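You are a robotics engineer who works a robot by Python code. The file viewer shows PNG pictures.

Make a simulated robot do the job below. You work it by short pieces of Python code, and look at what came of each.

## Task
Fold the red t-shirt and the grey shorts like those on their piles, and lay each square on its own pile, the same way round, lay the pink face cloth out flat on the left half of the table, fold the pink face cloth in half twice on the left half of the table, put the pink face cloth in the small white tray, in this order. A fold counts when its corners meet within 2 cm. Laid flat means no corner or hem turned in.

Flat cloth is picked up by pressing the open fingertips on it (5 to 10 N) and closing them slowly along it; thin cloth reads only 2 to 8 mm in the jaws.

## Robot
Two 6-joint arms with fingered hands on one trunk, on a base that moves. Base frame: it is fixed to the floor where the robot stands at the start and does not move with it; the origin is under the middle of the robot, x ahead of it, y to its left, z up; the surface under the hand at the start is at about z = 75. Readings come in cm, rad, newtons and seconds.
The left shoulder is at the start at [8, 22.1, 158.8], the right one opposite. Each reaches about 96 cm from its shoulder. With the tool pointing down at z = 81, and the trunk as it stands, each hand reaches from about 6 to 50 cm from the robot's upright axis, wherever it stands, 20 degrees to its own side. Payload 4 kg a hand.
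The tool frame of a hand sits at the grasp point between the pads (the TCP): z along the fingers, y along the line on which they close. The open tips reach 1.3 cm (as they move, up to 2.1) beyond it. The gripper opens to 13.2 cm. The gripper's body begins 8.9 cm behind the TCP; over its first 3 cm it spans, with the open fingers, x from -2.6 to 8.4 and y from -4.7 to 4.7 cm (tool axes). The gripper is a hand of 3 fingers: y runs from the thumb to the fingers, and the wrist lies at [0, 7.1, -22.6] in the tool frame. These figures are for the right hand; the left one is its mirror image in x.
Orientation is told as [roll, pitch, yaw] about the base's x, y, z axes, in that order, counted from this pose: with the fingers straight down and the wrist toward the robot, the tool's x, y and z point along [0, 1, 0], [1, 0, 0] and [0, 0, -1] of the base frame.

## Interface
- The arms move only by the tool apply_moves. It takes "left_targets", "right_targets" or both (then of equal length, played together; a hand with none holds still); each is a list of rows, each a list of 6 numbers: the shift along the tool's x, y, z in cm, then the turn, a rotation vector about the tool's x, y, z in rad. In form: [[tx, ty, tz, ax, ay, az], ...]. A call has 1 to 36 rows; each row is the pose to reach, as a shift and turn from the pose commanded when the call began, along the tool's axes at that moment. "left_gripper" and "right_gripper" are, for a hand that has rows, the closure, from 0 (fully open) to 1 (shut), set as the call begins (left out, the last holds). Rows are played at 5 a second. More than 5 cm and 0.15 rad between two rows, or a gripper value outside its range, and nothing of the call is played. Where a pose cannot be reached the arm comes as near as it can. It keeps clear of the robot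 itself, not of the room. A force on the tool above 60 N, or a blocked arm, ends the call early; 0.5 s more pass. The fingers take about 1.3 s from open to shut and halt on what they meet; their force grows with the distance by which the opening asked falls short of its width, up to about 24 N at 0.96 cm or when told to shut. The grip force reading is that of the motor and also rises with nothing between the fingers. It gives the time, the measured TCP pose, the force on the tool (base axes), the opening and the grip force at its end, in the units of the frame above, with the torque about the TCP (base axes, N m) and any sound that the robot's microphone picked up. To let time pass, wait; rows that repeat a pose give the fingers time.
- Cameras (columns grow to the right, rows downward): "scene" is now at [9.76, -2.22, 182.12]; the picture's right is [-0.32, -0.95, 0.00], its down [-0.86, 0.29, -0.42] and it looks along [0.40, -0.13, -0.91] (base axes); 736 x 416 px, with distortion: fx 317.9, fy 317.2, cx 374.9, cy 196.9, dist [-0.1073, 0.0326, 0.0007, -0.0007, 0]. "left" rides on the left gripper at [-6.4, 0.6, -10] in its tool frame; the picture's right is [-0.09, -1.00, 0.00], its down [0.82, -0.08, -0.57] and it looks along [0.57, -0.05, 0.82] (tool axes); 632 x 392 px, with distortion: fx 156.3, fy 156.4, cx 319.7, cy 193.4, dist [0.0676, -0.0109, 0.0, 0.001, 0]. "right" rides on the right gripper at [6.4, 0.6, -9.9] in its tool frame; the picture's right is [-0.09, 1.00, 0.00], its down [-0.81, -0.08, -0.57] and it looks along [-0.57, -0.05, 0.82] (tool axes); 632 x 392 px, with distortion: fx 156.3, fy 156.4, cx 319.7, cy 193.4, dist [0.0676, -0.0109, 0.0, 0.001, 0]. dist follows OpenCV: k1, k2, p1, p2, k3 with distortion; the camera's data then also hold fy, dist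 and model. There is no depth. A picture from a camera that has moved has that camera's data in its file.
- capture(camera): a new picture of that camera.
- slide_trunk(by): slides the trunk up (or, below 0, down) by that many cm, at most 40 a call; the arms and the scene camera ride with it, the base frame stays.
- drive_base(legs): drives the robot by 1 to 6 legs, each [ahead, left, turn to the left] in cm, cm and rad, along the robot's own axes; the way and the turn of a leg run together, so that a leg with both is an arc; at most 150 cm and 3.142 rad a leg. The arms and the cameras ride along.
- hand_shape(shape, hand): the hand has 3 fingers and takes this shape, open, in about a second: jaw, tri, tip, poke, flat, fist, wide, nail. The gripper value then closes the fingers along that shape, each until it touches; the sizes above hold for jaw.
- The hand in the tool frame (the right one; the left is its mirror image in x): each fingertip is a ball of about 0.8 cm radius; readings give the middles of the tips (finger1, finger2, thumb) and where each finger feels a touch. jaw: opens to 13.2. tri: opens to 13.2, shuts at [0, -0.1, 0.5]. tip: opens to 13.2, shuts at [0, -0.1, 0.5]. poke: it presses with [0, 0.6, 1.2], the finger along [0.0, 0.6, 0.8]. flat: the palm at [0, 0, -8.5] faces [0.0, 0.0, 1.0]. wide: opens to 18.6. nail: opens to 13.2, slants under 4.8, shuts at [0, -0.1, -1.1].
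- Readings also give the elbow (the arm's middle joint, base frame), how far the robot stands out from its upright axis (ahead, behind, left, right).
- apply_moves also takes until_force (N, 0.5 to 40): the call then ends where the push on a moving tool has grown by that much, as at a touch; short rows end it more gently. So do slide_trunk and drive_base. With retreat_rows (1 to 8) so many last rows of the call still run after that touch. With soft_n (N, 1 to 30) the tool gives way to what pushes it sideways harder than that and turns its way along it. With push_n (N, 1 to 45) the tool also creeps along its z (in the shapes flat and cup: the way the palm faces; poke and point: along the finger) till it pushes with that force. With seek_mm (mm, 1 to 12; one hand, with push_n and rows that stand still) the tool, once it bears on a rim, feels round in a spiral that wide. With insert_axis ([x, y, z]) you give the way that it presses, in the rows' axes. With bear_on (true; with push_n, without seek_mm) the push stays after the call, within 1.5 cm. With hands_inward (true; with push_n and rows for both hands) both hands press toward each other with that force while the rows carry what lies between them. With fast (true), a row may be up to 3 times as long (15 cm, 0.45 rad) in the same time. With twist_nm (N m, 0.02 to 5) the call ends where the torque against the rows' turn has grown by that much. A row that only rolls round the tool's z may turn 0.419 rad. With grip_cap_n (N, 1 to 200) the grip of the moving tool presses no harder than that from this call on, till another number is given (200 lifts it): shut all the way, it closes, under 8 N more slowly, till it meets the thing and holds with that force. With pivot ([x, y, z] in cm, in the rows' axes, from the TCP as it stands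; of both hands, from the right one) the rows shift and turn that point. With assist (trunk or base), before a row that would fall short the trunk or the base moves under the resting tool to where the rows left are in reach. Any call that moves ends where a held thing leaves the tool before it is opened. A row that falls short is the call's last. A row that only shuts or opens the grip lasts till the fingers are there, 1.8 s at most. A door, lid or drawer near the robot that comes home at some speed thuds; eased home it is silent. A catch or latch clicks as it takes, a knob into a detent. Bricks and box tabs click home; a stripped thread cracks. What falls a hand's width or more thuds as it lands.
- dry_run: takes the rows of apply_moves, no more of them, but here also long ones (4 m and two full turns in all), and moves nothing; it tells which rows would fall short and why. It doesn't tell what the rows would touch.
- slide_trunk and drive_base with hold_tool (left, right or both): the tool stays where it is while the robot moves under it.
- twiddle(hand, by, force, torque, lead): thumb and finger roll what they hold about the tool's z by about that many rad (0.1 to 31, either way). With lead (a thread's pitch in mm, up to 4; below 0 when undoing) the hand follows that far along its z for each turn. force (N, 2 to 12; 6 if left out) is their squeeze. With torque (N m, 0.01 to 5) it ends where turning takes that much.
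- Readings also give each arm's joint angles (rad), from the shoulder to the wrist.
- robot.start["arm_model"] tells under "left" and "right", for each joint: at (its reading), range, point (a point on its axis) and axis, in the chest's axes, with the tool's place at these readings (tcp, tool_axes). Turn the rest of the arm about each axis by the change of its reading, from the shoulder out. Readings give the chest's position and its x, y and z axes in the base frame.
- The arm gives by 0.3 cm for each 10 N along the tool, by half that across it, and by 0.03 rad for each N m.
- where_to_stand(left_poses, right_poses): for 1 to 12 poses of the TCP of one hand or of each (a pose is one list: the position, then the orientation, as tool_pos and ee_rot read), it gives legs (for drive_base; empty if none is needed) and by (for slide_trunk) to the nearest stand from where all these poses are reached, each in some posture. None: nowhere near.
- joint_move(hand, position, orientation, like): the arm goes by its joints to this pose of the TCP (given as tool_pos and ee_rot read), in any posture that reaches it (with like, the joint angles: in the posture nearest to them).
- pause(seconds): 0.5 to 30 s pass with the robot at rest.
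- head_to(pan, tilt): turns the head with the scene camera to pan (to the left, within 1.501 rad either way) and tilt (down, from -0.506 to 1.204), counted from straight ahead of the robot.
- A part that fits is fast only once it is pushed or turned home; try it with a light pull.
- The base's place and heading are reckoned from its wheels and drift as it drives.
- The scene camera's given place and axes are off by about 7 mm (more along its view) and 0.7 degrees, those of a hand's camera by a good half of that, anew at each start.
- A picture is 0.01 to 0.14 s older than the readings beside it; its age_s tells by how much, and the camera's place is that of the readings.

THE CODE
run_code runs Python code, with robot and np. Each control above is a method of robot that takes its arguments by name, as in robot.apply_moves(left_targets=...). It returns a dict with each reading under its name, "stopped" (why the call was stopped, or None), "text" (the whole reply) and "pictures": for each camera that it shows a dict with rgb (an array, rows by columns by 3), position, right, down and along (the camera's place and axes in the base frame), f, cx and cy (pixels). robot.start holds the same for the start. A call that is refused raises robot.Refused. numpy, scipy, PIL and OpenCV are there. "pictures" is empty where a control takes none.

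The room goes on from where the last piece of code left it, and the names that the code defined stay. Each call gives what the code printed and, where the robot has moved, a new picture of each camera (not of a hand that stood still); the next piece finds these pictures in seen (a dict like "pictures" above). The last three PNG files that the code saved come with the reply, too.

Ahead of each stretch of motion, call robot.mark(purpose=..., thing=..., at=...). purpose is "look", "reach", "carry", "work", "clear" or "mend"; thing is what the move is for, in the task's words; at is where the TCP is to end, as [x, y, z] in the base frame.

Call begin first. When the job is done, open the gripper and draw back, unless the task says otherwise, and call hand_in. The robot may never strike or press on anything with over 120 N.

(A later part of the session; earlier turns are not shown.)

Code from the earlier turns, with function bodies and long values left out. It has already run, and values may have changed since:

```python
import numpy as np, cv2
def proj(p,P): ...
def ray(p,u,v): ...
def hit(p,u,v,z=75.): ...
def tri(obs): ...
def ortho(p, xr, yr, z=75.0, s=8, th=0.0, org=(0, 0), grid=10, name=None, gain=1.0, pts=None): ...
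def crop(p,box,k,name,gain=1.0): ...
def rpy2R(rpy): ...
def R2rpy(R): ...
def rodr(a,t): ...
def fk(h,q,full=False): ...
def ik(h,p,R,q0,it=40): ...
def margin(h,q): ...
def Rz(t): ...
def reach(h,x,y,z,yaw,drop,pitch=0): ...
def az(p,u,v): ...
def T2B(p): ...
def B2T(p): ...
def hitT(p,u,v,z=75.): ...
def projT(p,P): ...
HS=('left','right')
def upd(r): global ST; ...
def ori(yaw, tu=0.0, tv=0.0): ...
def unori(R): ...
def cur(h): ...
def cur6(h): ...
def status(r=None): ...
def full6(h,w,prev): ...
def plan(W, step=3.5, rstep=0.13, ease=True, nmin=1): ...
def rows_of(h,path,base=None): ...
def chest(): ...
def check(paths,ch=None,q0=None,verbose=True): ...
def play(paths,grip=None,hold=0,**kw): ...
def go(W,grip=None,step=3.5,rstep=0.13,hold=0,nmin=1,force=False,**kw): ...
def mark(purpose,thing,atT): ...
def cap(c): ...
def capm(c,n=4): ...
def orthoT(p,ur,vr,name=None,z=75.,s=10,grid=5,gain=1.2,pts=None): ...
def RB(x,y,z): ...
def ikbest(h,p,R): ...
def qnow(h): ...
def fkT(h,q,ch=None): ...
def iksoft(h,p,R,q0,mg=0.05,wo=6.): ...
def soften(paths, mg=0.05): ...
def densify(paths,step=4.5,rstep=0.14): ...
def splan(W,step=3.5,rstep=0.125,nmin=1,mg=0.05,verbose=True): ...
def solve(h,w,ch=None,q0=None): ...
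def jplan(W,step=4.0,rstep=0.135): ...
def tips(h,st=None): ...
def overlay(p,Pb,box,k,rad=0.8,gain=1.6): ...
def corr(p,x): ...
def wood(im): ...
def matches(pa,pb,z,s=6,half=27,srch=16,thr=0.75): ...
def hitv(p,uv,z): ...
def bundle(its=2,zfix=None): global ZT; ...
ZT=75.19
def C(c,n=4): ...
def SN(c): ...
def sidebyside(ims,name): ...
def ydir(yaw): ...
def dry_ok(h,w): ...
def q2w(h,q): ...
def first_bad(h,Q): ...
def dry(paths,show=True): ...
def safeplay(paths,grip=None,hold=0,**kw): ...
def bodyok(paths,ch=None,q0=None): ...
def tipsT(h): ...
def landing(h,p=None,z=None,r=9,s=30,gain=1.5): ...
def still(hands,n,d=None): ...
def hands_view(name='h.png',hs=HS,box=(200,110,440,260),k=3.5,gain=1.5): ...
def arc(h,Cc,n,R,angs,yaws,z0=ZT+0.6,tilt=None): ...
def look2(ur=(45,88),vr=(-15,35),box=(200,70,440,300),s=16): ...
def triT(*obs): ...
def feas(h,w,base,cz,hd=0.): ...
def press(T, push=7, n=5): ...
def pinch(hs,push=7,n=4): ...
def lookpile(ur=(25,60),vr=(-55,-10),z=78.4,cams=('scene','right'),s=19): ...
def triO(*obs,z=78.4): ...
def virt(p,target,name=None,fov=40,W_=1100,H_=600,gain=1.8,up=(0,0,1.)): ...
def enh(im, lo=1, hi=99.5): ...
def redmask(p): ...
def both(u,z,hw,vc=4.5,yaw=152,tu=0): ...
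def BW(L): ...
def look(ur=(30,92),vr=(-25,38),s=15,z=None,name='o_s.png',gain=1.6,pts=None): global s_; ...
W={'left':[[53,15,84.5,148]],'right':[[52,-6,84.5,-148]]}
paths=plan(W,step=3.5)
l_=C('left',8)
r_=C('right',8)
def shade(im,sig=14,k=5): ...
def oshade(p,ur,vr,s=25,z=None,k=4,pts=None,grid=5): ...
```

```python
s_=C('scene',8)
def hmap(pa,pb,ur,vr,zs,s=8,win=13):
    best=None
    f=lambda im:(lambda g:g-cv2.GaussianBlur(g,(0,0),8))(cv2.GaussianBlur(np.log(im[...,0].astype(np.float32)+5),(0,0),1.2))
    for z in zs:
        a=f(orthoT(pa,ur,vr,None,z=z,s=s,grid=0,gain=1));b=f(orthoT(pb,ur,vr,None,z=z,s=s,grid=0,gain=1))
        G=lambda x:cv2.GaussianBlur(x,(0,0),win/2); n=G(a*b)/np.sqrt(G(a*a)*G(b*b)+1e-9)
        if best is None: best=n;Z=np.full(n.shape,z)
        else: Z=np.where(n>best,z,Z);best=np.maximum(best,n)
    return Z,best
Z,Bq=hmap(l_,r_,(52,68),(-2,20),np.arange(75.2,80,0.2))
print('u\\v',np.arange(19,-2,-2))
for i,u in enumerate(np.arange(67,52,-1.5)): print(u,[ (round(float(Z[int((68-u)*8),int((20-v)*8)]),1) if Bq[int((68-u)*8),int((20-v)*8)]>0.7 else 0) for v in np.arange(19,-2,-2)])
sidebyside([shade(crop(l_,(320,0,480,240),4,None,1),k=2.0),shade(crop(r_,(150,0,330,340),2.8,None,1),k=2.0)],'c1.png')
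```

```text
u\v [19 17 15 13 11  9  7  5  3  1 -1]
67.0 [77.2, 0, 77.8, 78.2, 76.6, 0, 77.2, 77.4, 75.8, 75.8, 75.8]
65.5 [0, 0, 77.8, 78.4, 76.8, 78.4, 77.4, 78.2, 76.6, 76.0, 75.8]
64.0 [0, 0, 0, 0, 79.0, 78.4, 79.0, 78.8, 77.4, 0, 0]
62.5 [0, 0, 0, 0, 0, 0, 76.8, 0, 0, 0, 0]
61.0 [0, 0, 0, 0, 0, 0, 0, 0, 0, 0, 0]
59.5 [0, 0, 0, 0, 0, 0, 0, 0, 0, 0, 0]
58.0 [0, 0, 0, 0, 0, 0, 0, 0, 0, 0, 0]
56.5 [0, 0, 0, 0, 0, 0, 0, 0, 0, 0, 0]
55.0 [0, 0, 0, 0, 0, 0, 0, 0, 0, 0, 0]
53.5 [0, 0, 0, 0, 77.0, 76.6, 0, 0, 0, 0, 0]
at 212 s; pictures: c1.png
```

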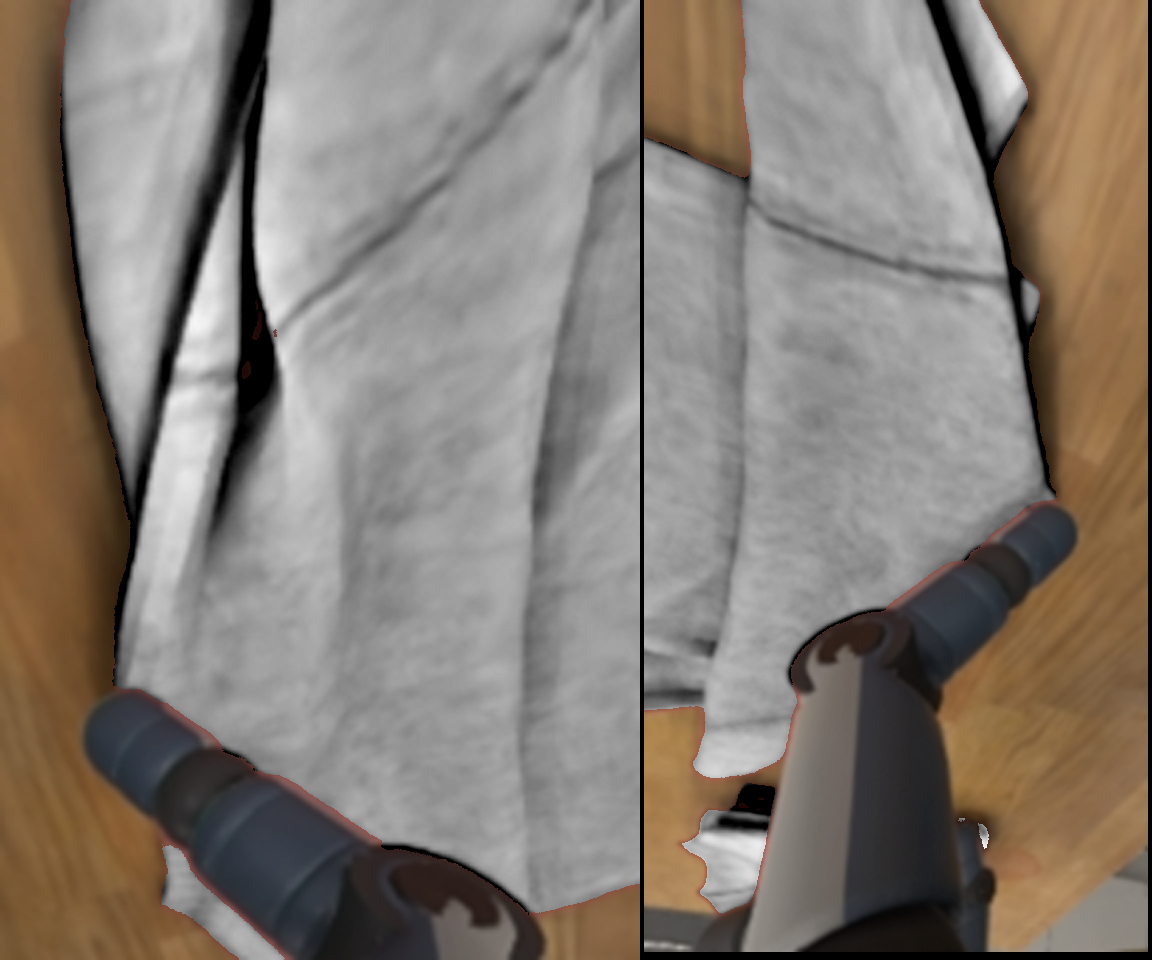

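```python
print(triT((l_,389.5,83),(s_,*projT(s_,[61.4,18.1,ZT+.3]))))
print(triT((r_,279.3,98.2),(s_,*projT(s_,[58.2,-9.5,ZT+.3]))))
print(triT((r_,296.3,177),(s_,*projT(s_,[52.8,-1.1,ZT+.3]))))
for z in(76,77,78,79): print(z,hitT(l_,389.5,83,z).round(1),hitT(l_,362.5,94,z).round(1),hitT(r_,279.3,98.2,z).round(1))
```

```text
(array([60.3, 17.6, 78.8]), array([0.21, 0.21]))
(array([57.8, -9.2, 76.8]), array([0.16, 0.16]))
(array([53.1, -1.1, 75. ]), array([0.14, 0.14]))
76 [61.4 17.1 76. ] [58.9 17.4 76. ] [58.1 -9.  76. ]
77 [61.1 17.2 77. ] [58.7 17.6 77. ] [58.  -9.1 77. ]
78 [60.8 17.4 78. ] [58.5 17.7 78. ] [57.8 -9.3 78. ]
79 [60.5 17.6 79. ] [58.4 17.9 79. ] [57.6 -9.5 79. ]
at 212 s; pictures: none, as the robot has not moved
```

```python
W={'left':[[60.5,17,82.5,150],[61.5,17.3,80.5,150],[61.5,17.3,78.5,150]],'right':[[54.2,-2.4,81,-143],[54.7,-1.7,79,-142],[54.7,-1.7,77.3,-142]]}
paths=plan(W,step=2.5); check(paths); r=safeplay(paths,grip={'left':0.78,'right':0.8}); 
r=press({'right':[54.7,-1.7,76.9,-142,0,0]},push=6,n=3); status()
hands_view('h0.png',box=(230,100,410,250),k=4.5,gain=2)
r=pinch(['right'],push=6,n=3)
r=upd(robot.apply_moves(**still(['left'],2),left_gripper=1.0)); status(); hands_view('h.png',box=(230,100,410,250),k=4.5,gain=2)
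```

```text
chk left n 7 err 0.01 margin [1.52 0.82 0.55 2.6  0.99 0.1 ] maxdq [0.04 0.05 0.08 0.02 0.05 0.04] |q5|min 0.88 elbow zmin 106 qend [-0.2  -0.15  1.68  0.26 -0.88  2.72]
 chk right n 7 err 0.01 margin [1.47 0.75 0.51 2.63 1.02 0.16] maxdq [0.02 0.03 0.08 0.01 0.05 0.02] |q5|min 0.82 elbow zmin 107 qend [-0.4  -0.27  1.75  0.23 -0.82  2.78]
t 214.5 stopped None base [15.6  5. ] -0.286 chest z 144.09
  left [ 61.7  17.6  78.2 150.    0.3   0.3] F [-0.6 -0.2  0.7] w 2.74 gf 0.1 q [-0.2  -0.15  1.67  0.27 -0.86  2.7 ]
  right [  54.8   -1.6   76.8 -142.     0.7    0.4] F [ 2.  -0.8  7.3] w 2.68 gf 0.1 q [-0.41 -0.26  1.72  0.24 -0.77  2.77]
after slow close {'right': 0.64}
t 217.7 stopped None base [15.6  5. ] -0.286 chest z 144.08
  left [ 61.7  17.6  78.2 150.    0.3   0.3] F [-0.1 -0.4  0.3] w 0.01 gf 0.0 q [-0.2  -0.15  1.67  0.27 -0.86  2.7 ]
  right [  54.7   -1.7   76.5 -142.     0.1   -0.1] F [0.4 0.7 1.2] w 0.24 gf 23.9 q [-0.41 -0.26  1.72  0.23 -0.78  2.78]
at 218 s; pictures: scene, right, left, h0.png, h.png
```

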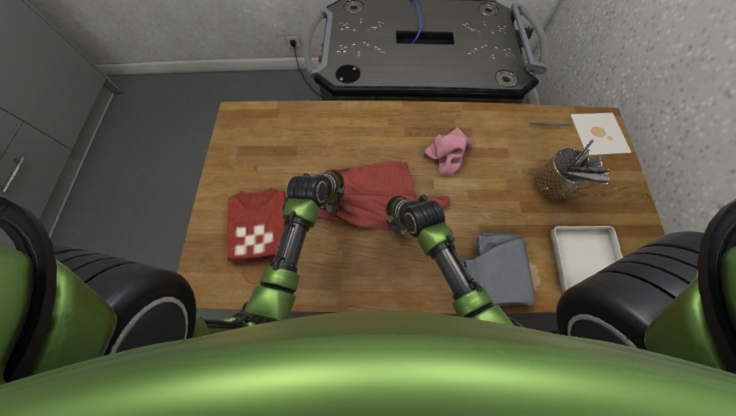

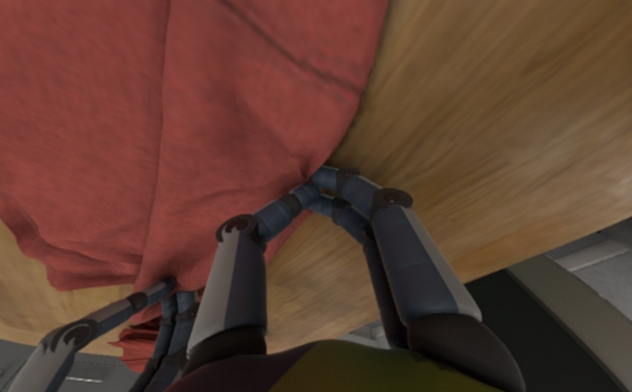

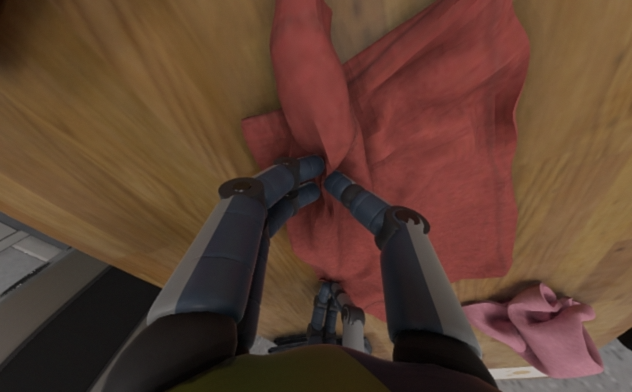

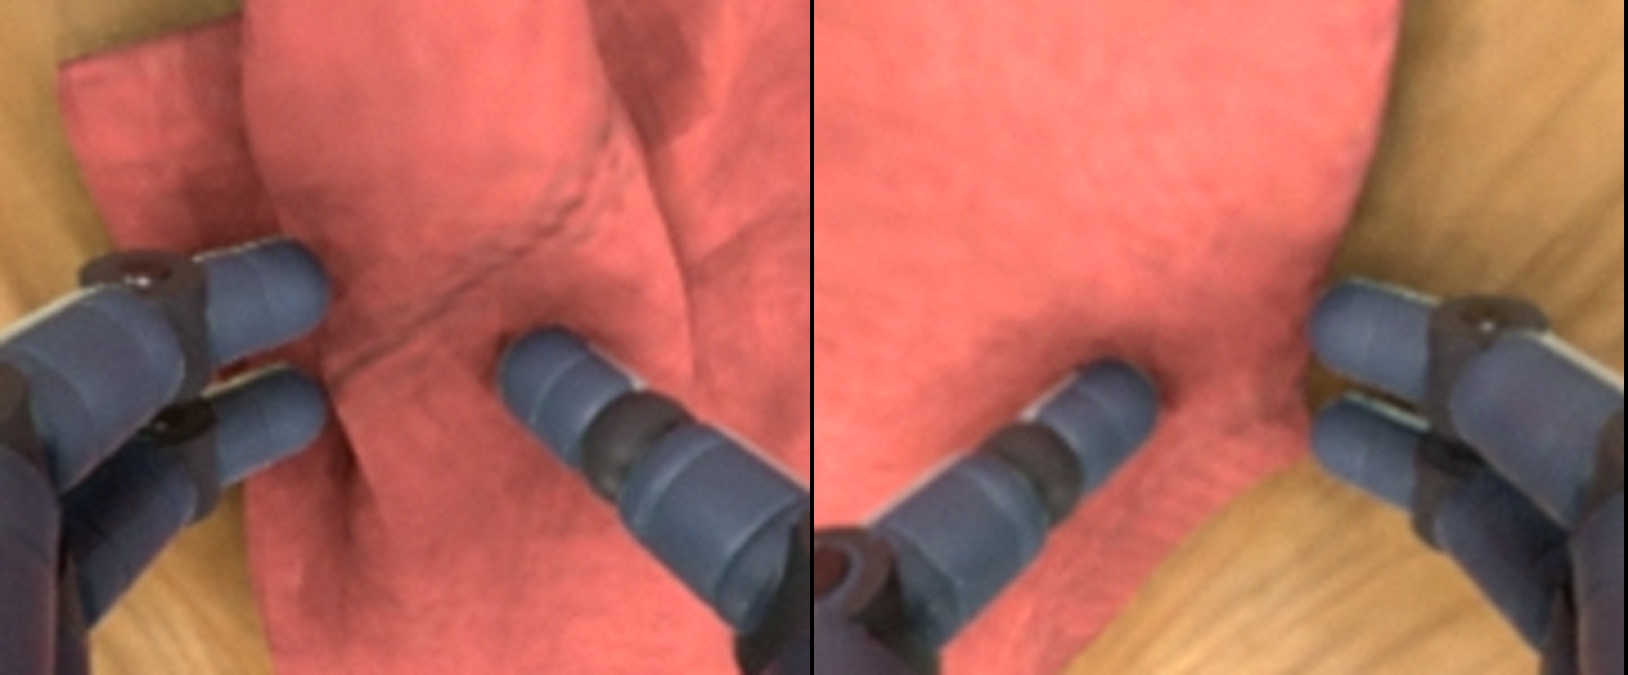

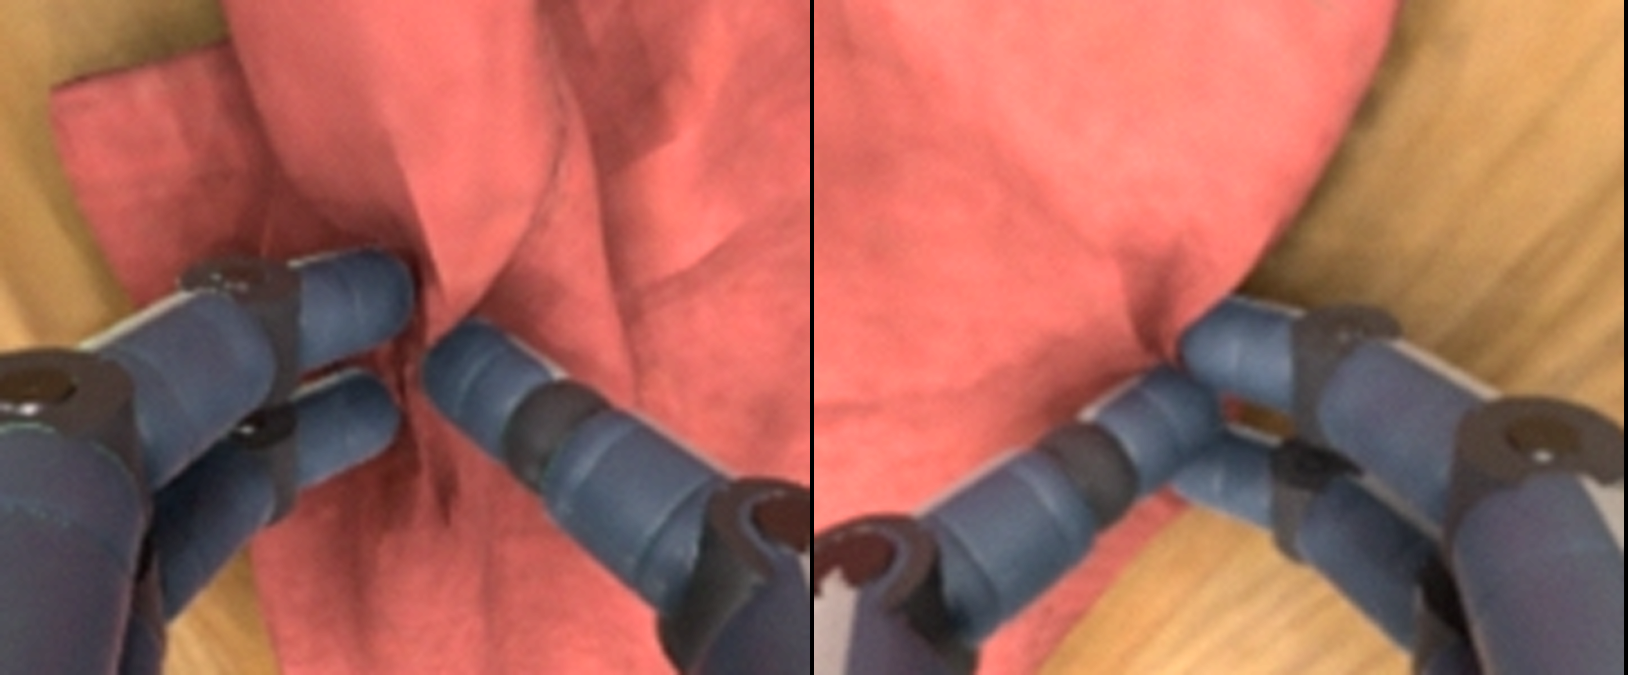

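```python
mark('work','red t-shirt',[45,17,80])
r=upd(robot.apply_moves(**still(['left'],1),left_gripper=1.0))
W={'left':[[61,17.3,82,150],[56,17,88,150]],'right':[[54.3,-1.7,79.5,-142],[50,-2,86,-140]]}
paths=plan(W,step=2.3); check(paths); r=safeplay(paths); status(); look(); hands_view(box=(180,60,460,320),k=2.8,gain=2)
```

```text
chk left n 7 err 0.00 margin [1.61 0.86 0.48 2.6  0.89 0.15] maxdq [0.01 0.04 0.08 0.02 0.06 0.03] |q5|min 0.86 elbow zmin 106 qend [-0.26 -0.29  2.09  0.19 -1.12  2.85]
 chk right n 7 err 0.02 margin [1.41 0.75 0.46 2.63 0.98 0.14] maxdq [0.02 0.04 0.08 0.01 0.05 0.02] |q5|min 0.78 elbow zmin 107 qend [-0.45 -0.4   2.11  0.18 -1.03  2.86]
t 220.9 stopped None base [15.6  5. ] -0.286 chest z 144.08
  left [ 55.8  16.9  88.  150.1  -0.2  -0.2] F [ 0.6  0.3 -0.5] w 0.01 gf 24.2 q [-0.26 -0.3   2.08  0.19 -1.11  2.85]
  right [  49.9   -1.8   86.  -140.3   -0.1    0.1] F [-0.9  0.2  0.3] w 0.15 gf 23.9 q [-0.47 -0.4   2.1   0.17 -1.01  2.88]
at 223 s; pictures: scene, right, left, o_s.png, h.png
```

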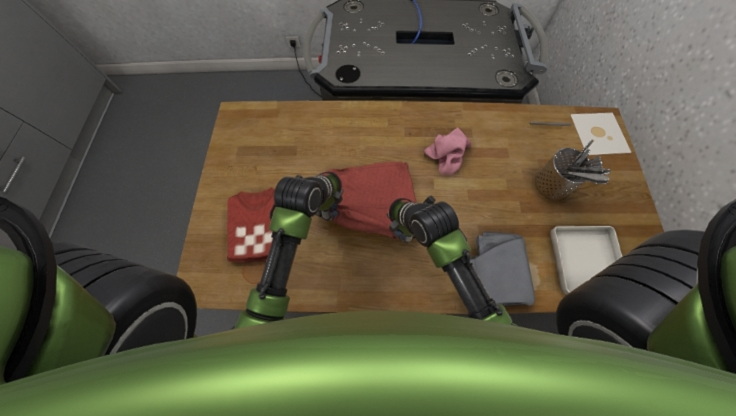

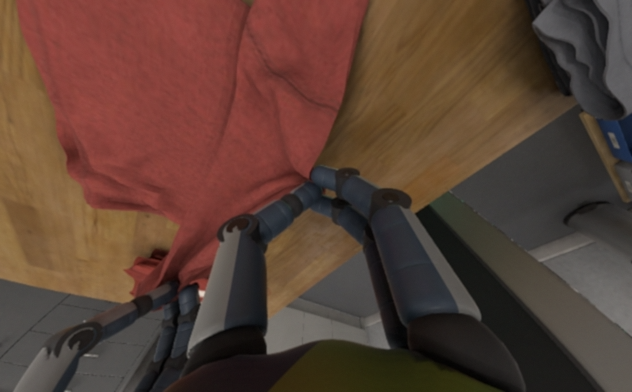

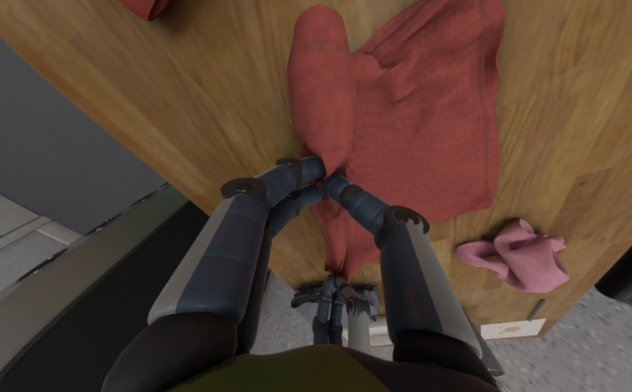

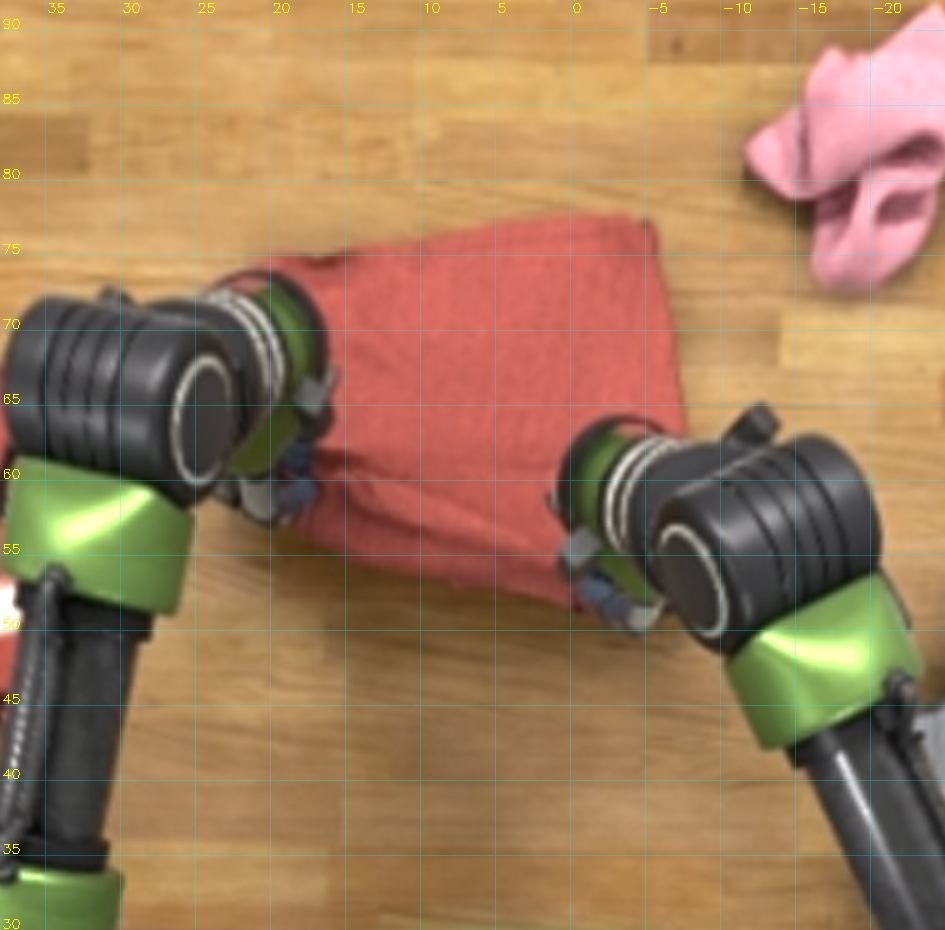

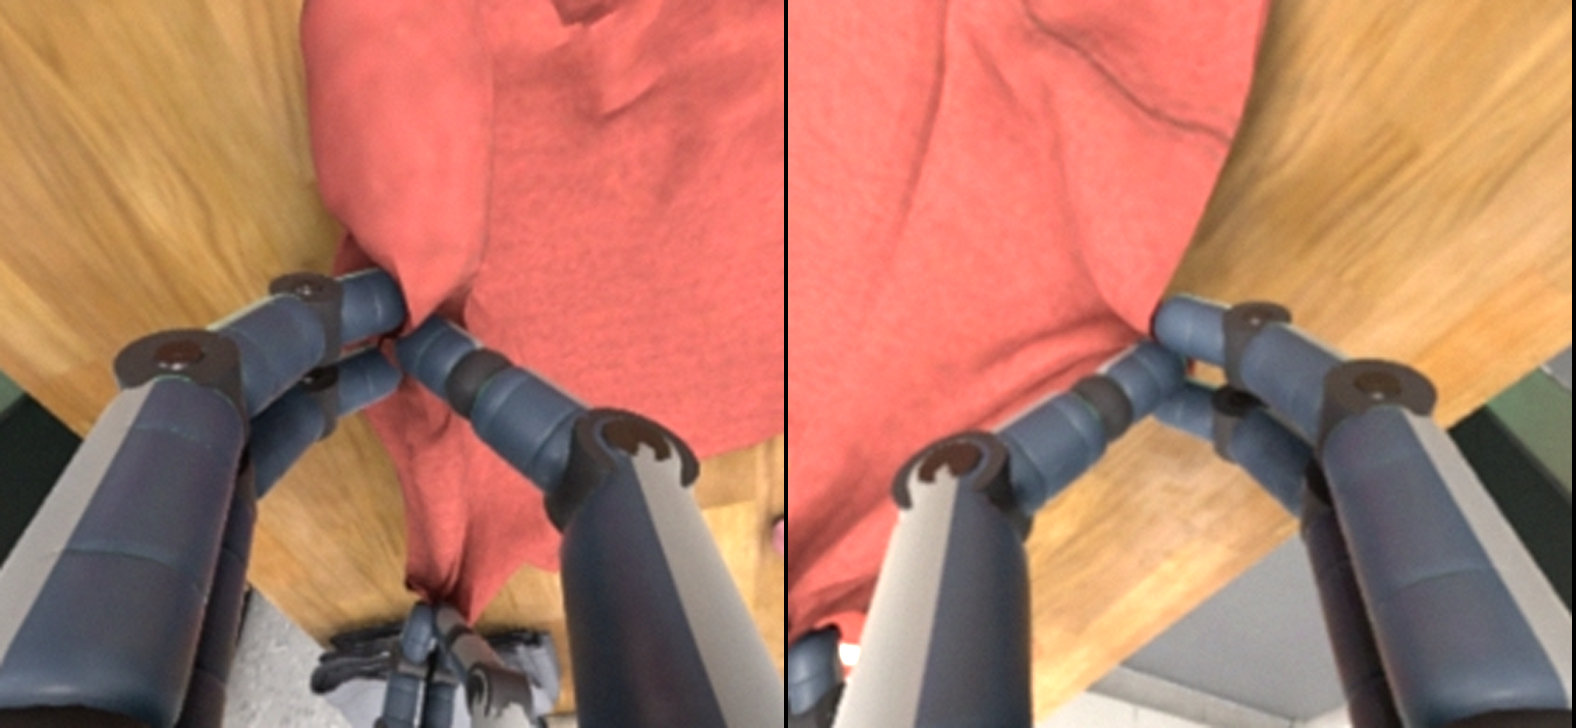

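```python
status()
import inspect
s_=C('scene',4)
from PIL import Image
Image.fromarray(s_['rgb'].astype(np.uint8)).resize((1472,832),Image.LANCZOS).save('scene_big.png')
look((28,104),(-45,66),8,ZT)
```

```text
t 220.9 stopped None base [15.6  5. ] -0.286 chest z 144.08
  left [ 55.8  16.9  88.  150.1  -0.2  -0.2] F [ 0.6  0.3 -0.5] w 0.01 gf 24.2 q [-0.26 -0.3   2.08  0.19 -1.11  2.85]
  right [  49.9   -1.8   86.  -140.3   -0.1    0.1] F [-0.9  0.2  0.3] w 0.15 gf 23.9 q [-0.47 -0.4   2.1   0.17 -1.01  2.88]
at 224 s; pictures: scene_big.png, o_s.png
```

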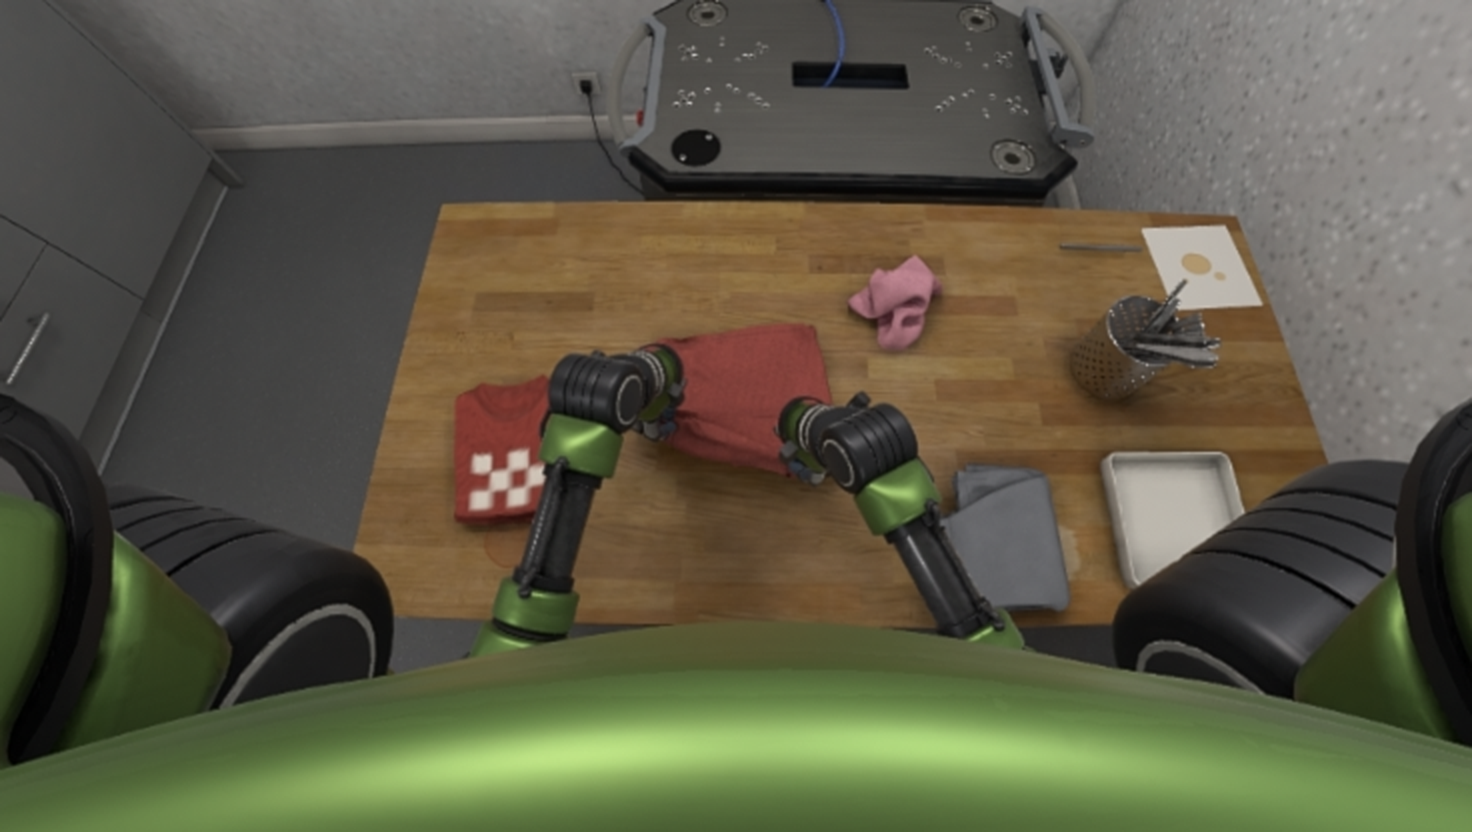

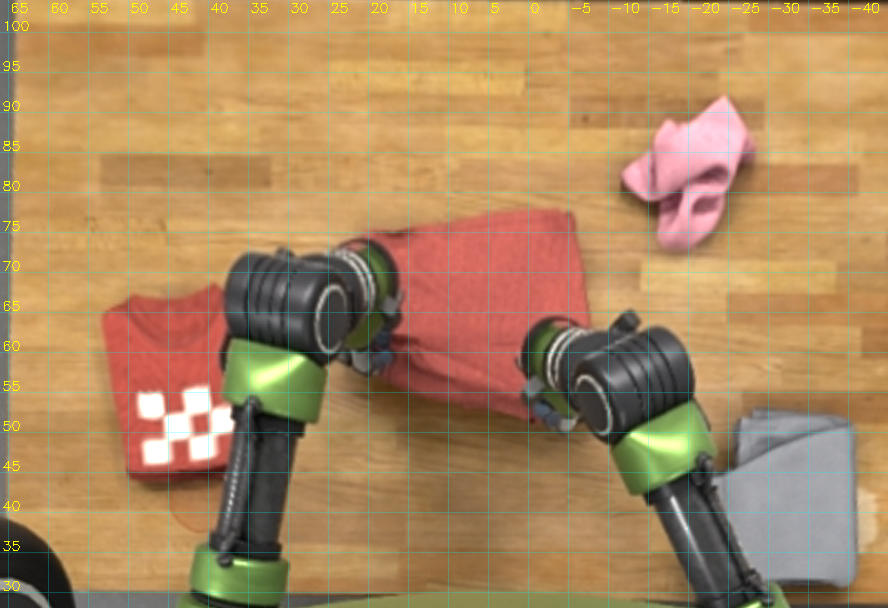

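```python
pl=C('left',4); pr=C('right',4)
im=np.vstack([pl['rgb'],pr['rgb']]).astype(float)
im=np.clip(im*1.4,0,255).astype(np.uint8)
Image.fromarray(im).resize((1264,1568),Image.LANCZOS).save('hands.png')
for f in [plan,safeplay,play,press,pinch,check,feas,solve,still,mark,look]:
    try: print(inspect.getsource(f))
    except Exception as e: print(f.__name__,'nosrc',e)
```

```text
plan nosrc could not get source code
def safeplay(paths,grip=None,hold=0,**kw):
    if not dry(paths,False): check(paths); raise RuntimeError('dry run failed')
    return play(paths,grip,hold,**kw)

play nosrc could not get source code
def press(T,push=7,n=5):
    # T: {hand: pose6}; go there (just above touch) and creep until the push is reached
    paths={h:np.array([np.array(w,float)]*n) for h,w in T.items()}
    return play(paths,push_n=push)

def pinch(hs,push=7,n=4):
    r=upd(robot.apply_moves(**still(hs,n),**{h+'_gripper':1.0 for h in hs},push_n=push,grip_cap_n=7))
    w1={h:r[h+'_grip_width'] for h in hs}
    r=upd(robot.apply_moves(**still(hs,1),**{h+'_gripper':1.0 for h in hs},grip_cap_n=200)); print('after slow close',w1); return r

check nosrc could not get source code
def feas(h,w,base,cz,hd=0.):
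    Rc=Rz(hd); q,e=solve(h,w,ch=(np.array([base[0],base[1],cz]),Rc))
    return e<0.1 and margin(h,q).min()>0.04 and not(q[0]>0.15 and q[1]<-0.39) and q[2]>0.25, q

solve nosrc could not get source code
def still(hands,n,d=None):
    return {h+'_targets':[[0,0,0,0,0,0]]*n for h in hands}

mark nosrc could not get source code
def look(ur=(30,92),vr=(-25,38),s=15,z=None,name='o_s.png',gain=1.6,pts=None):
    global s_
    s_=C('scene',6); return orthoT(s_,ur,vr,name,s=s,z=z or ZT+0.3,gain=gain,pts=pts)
at 224 s; pictures: hands.png
```

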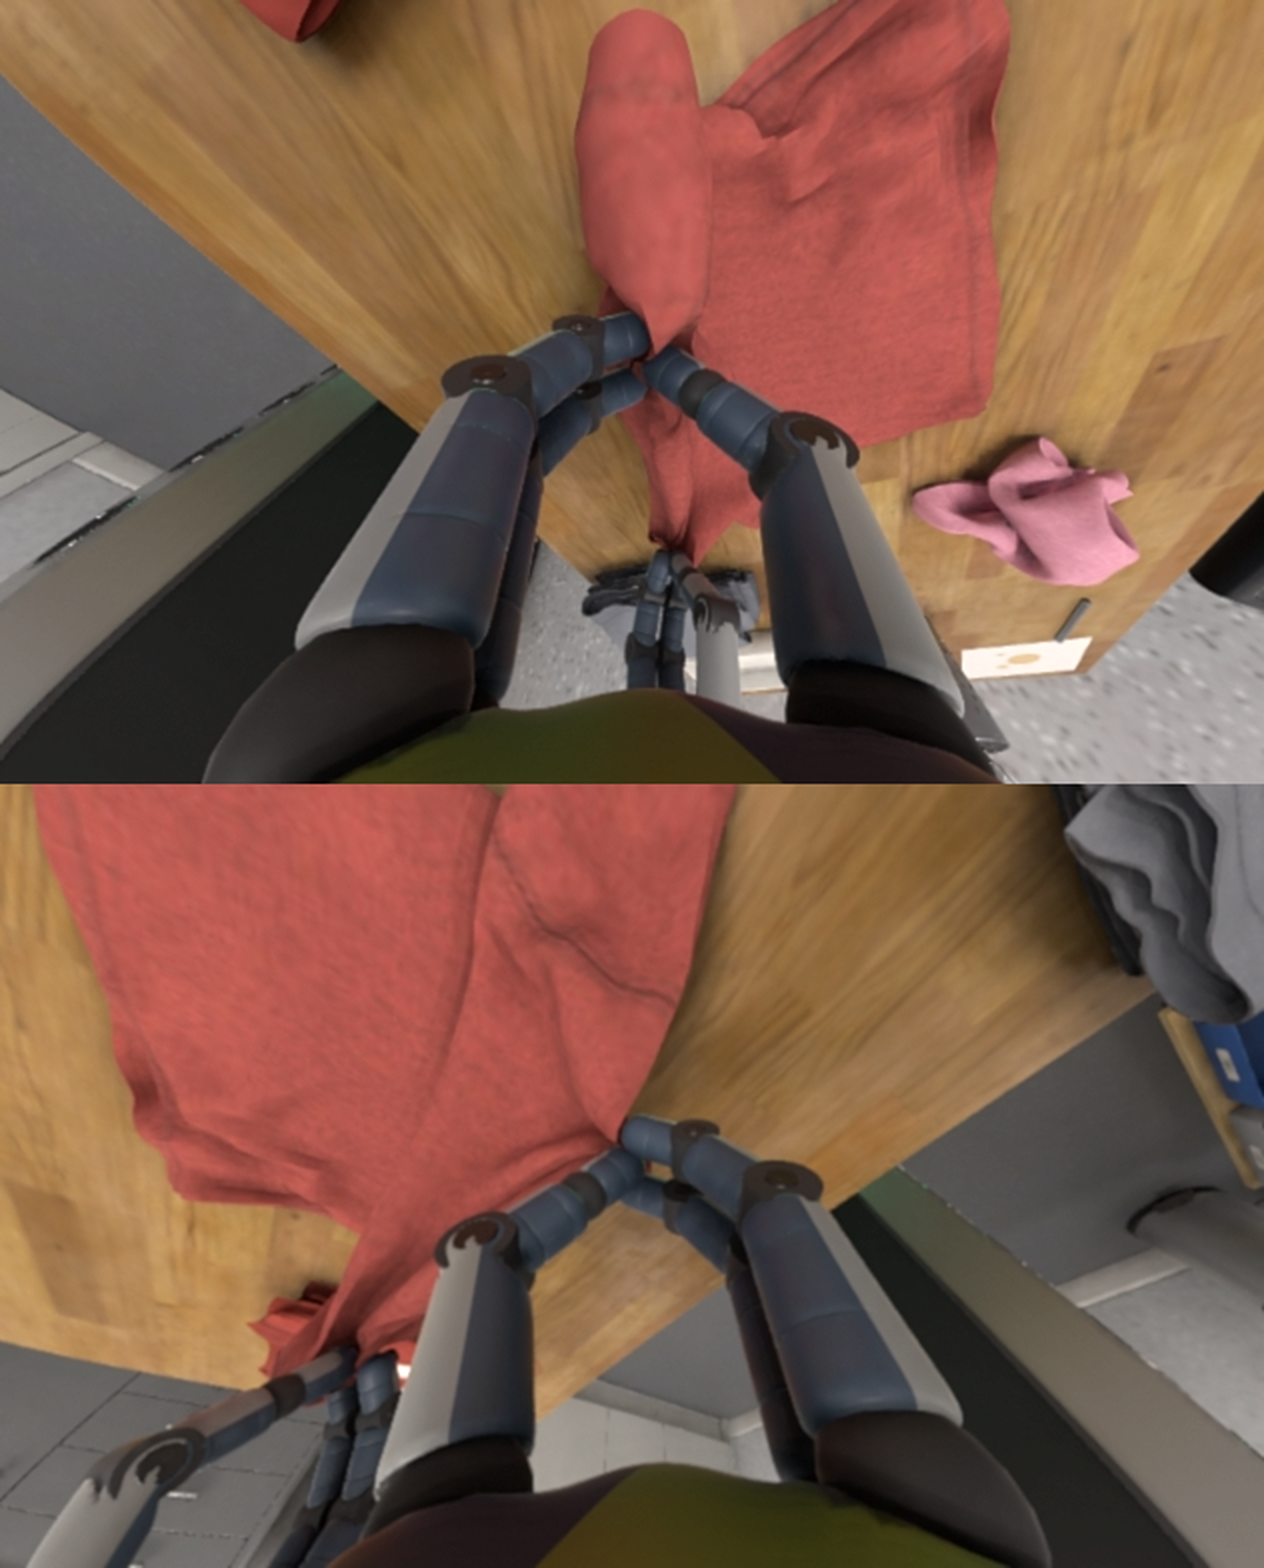

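```python
W={'left':[(46,17,88,150,0,0),(39.5,17,86,148,0,0)],'right':[(42,-2.6,85.5,-140,0,0),(36.5,-3.3,83,-140,0,0)]}
P=plan(W); check(P); print(dry(P,False))
for b in [(15.6,5),(10,5),(6,5),(2,5)]:
    for cz in (144,138):
        print(b,cz,[ (feas(h,w,b,cz)[0]) for h,w in [('left',(39.5,17,86,148,0,0)),('left',(35,17,77,148,0,0)),('right',(36.5,-3.3,83,-140,0,0)),('right',(35,-3.3,77,-140,0,0)),('left',(73,24,77,120,0,0)),('right',(77,-5,77,-120,0,0))]])
```

```text
chk left n 7 err 6.08 margin [1.27 0.42 0.28 2.68 0.9  0.  ] maxdq [0.08 0.09 0.05 0.05 0.07 0.05] |q5|min 0.85 elbow zmin 107 qend [-0.6  -0.73  2.28 -0.03 -0.85  3.  ]
 chk right n 7 err 12.31 margin [0.99 0.44 0.35 2.7  0.99 0.  ] maxdq [0.09 0.07 0.03 0.08 0.06 0.06] |q5|min 0.80 elbow zmin 108 qend [-0.88 -0.71  2.19 -0.16 -0.8   3.  ]
dry: left hand would fall short: row 6, 7 (row 6: joint 6 at its end (1 is at the shoulder); short by 2.4 cm and 0.017 rad; no clear posture reaches the last pose from here; it does with the base 10.0 cm ahead and 0.0 to the left; it does with the tool turned by [- | right hand would fall short: row 4, 5, 6, 7 (row 4: joint 6 at its end (1 is at the shoulder); short by 1.0 cm and 0.0 rad; another posture of the arm reaches the last pose; with assist the robot looks for a place from which the rows are in reach)
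False
(15.6, 5) 144 [False, False, False, False, np.True_, np.True_]
(15.6, 5) 138 [False, False, False, False, np.True_, np.True_]
(10, 5) 144 [np.True_, False, False, False, np.True_, np.True_]
(10, 5) 138 [np.False_, False, False, False, np.True_, np.True_]
(6, 5) 144 [np.True_, np.True_, np.True_, np.True_, np.True_, False]
(6, 5) 138 [np.True_, np.True_, np.True_, np.True_, np.True_, np.True_]
(2, 5) 144 [np.True_, np.True_, np.True_, np.True_, False, False]
(2, 5) 138 [np.True_, np.True_, np.True_, np.True_, np.True_, False]
at 224 s; pictures: scene
```

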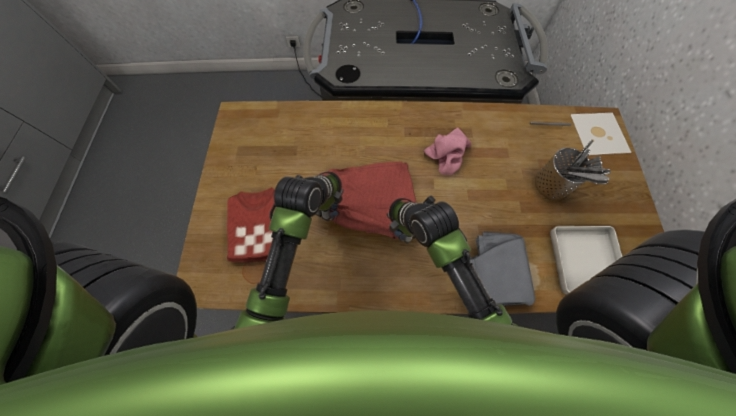

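```python
mark('work','red t-shirt',[42.8,7.5,87])
r=upd(robot.drive_base(legs=[[-10,0,0]])); status()
def hands2(name='hands.png',g=1.4,hs=('left','right')):
    global pl,pr
    ims=[]
    if 'left' in hs: pl=C('left',4); ims.append(pl['rgb'])
    if 'right' in hs: pr=C('right',4); ims.append(pr['rgb'])
    im=np.clip(np.vstack(ims).astype(float)*g,0,255).astype(np.uint8)
    Image.fromarray(im).resize((1264,784*len(ims)),Image.LANCZOS).save(name)
hands2()
look((28,92),(-25,45),13)
```

```text
t 226.3 stopped None base [5.9 5.1] -0.29 chest z 144.04
  left [ 46.   16.9  88.  149.9  -0.3  -0.2] F [0.8 0.2 0. ] w 0.01 gf 24.0 q [-0.25 -0.3   2.08  0.2  -1.11  2.85]
  right [  39.9   -1.9   86.  -140.4   -0.2    0.1] F [-0.3 -0.3 -0.7] w 0.14 gf 23.2 q [-0.47 -0.4   2.1   0.17 -1.02  2.88]
at 227 s; pictures: scene, right, left, hands.png, o_s.png
```

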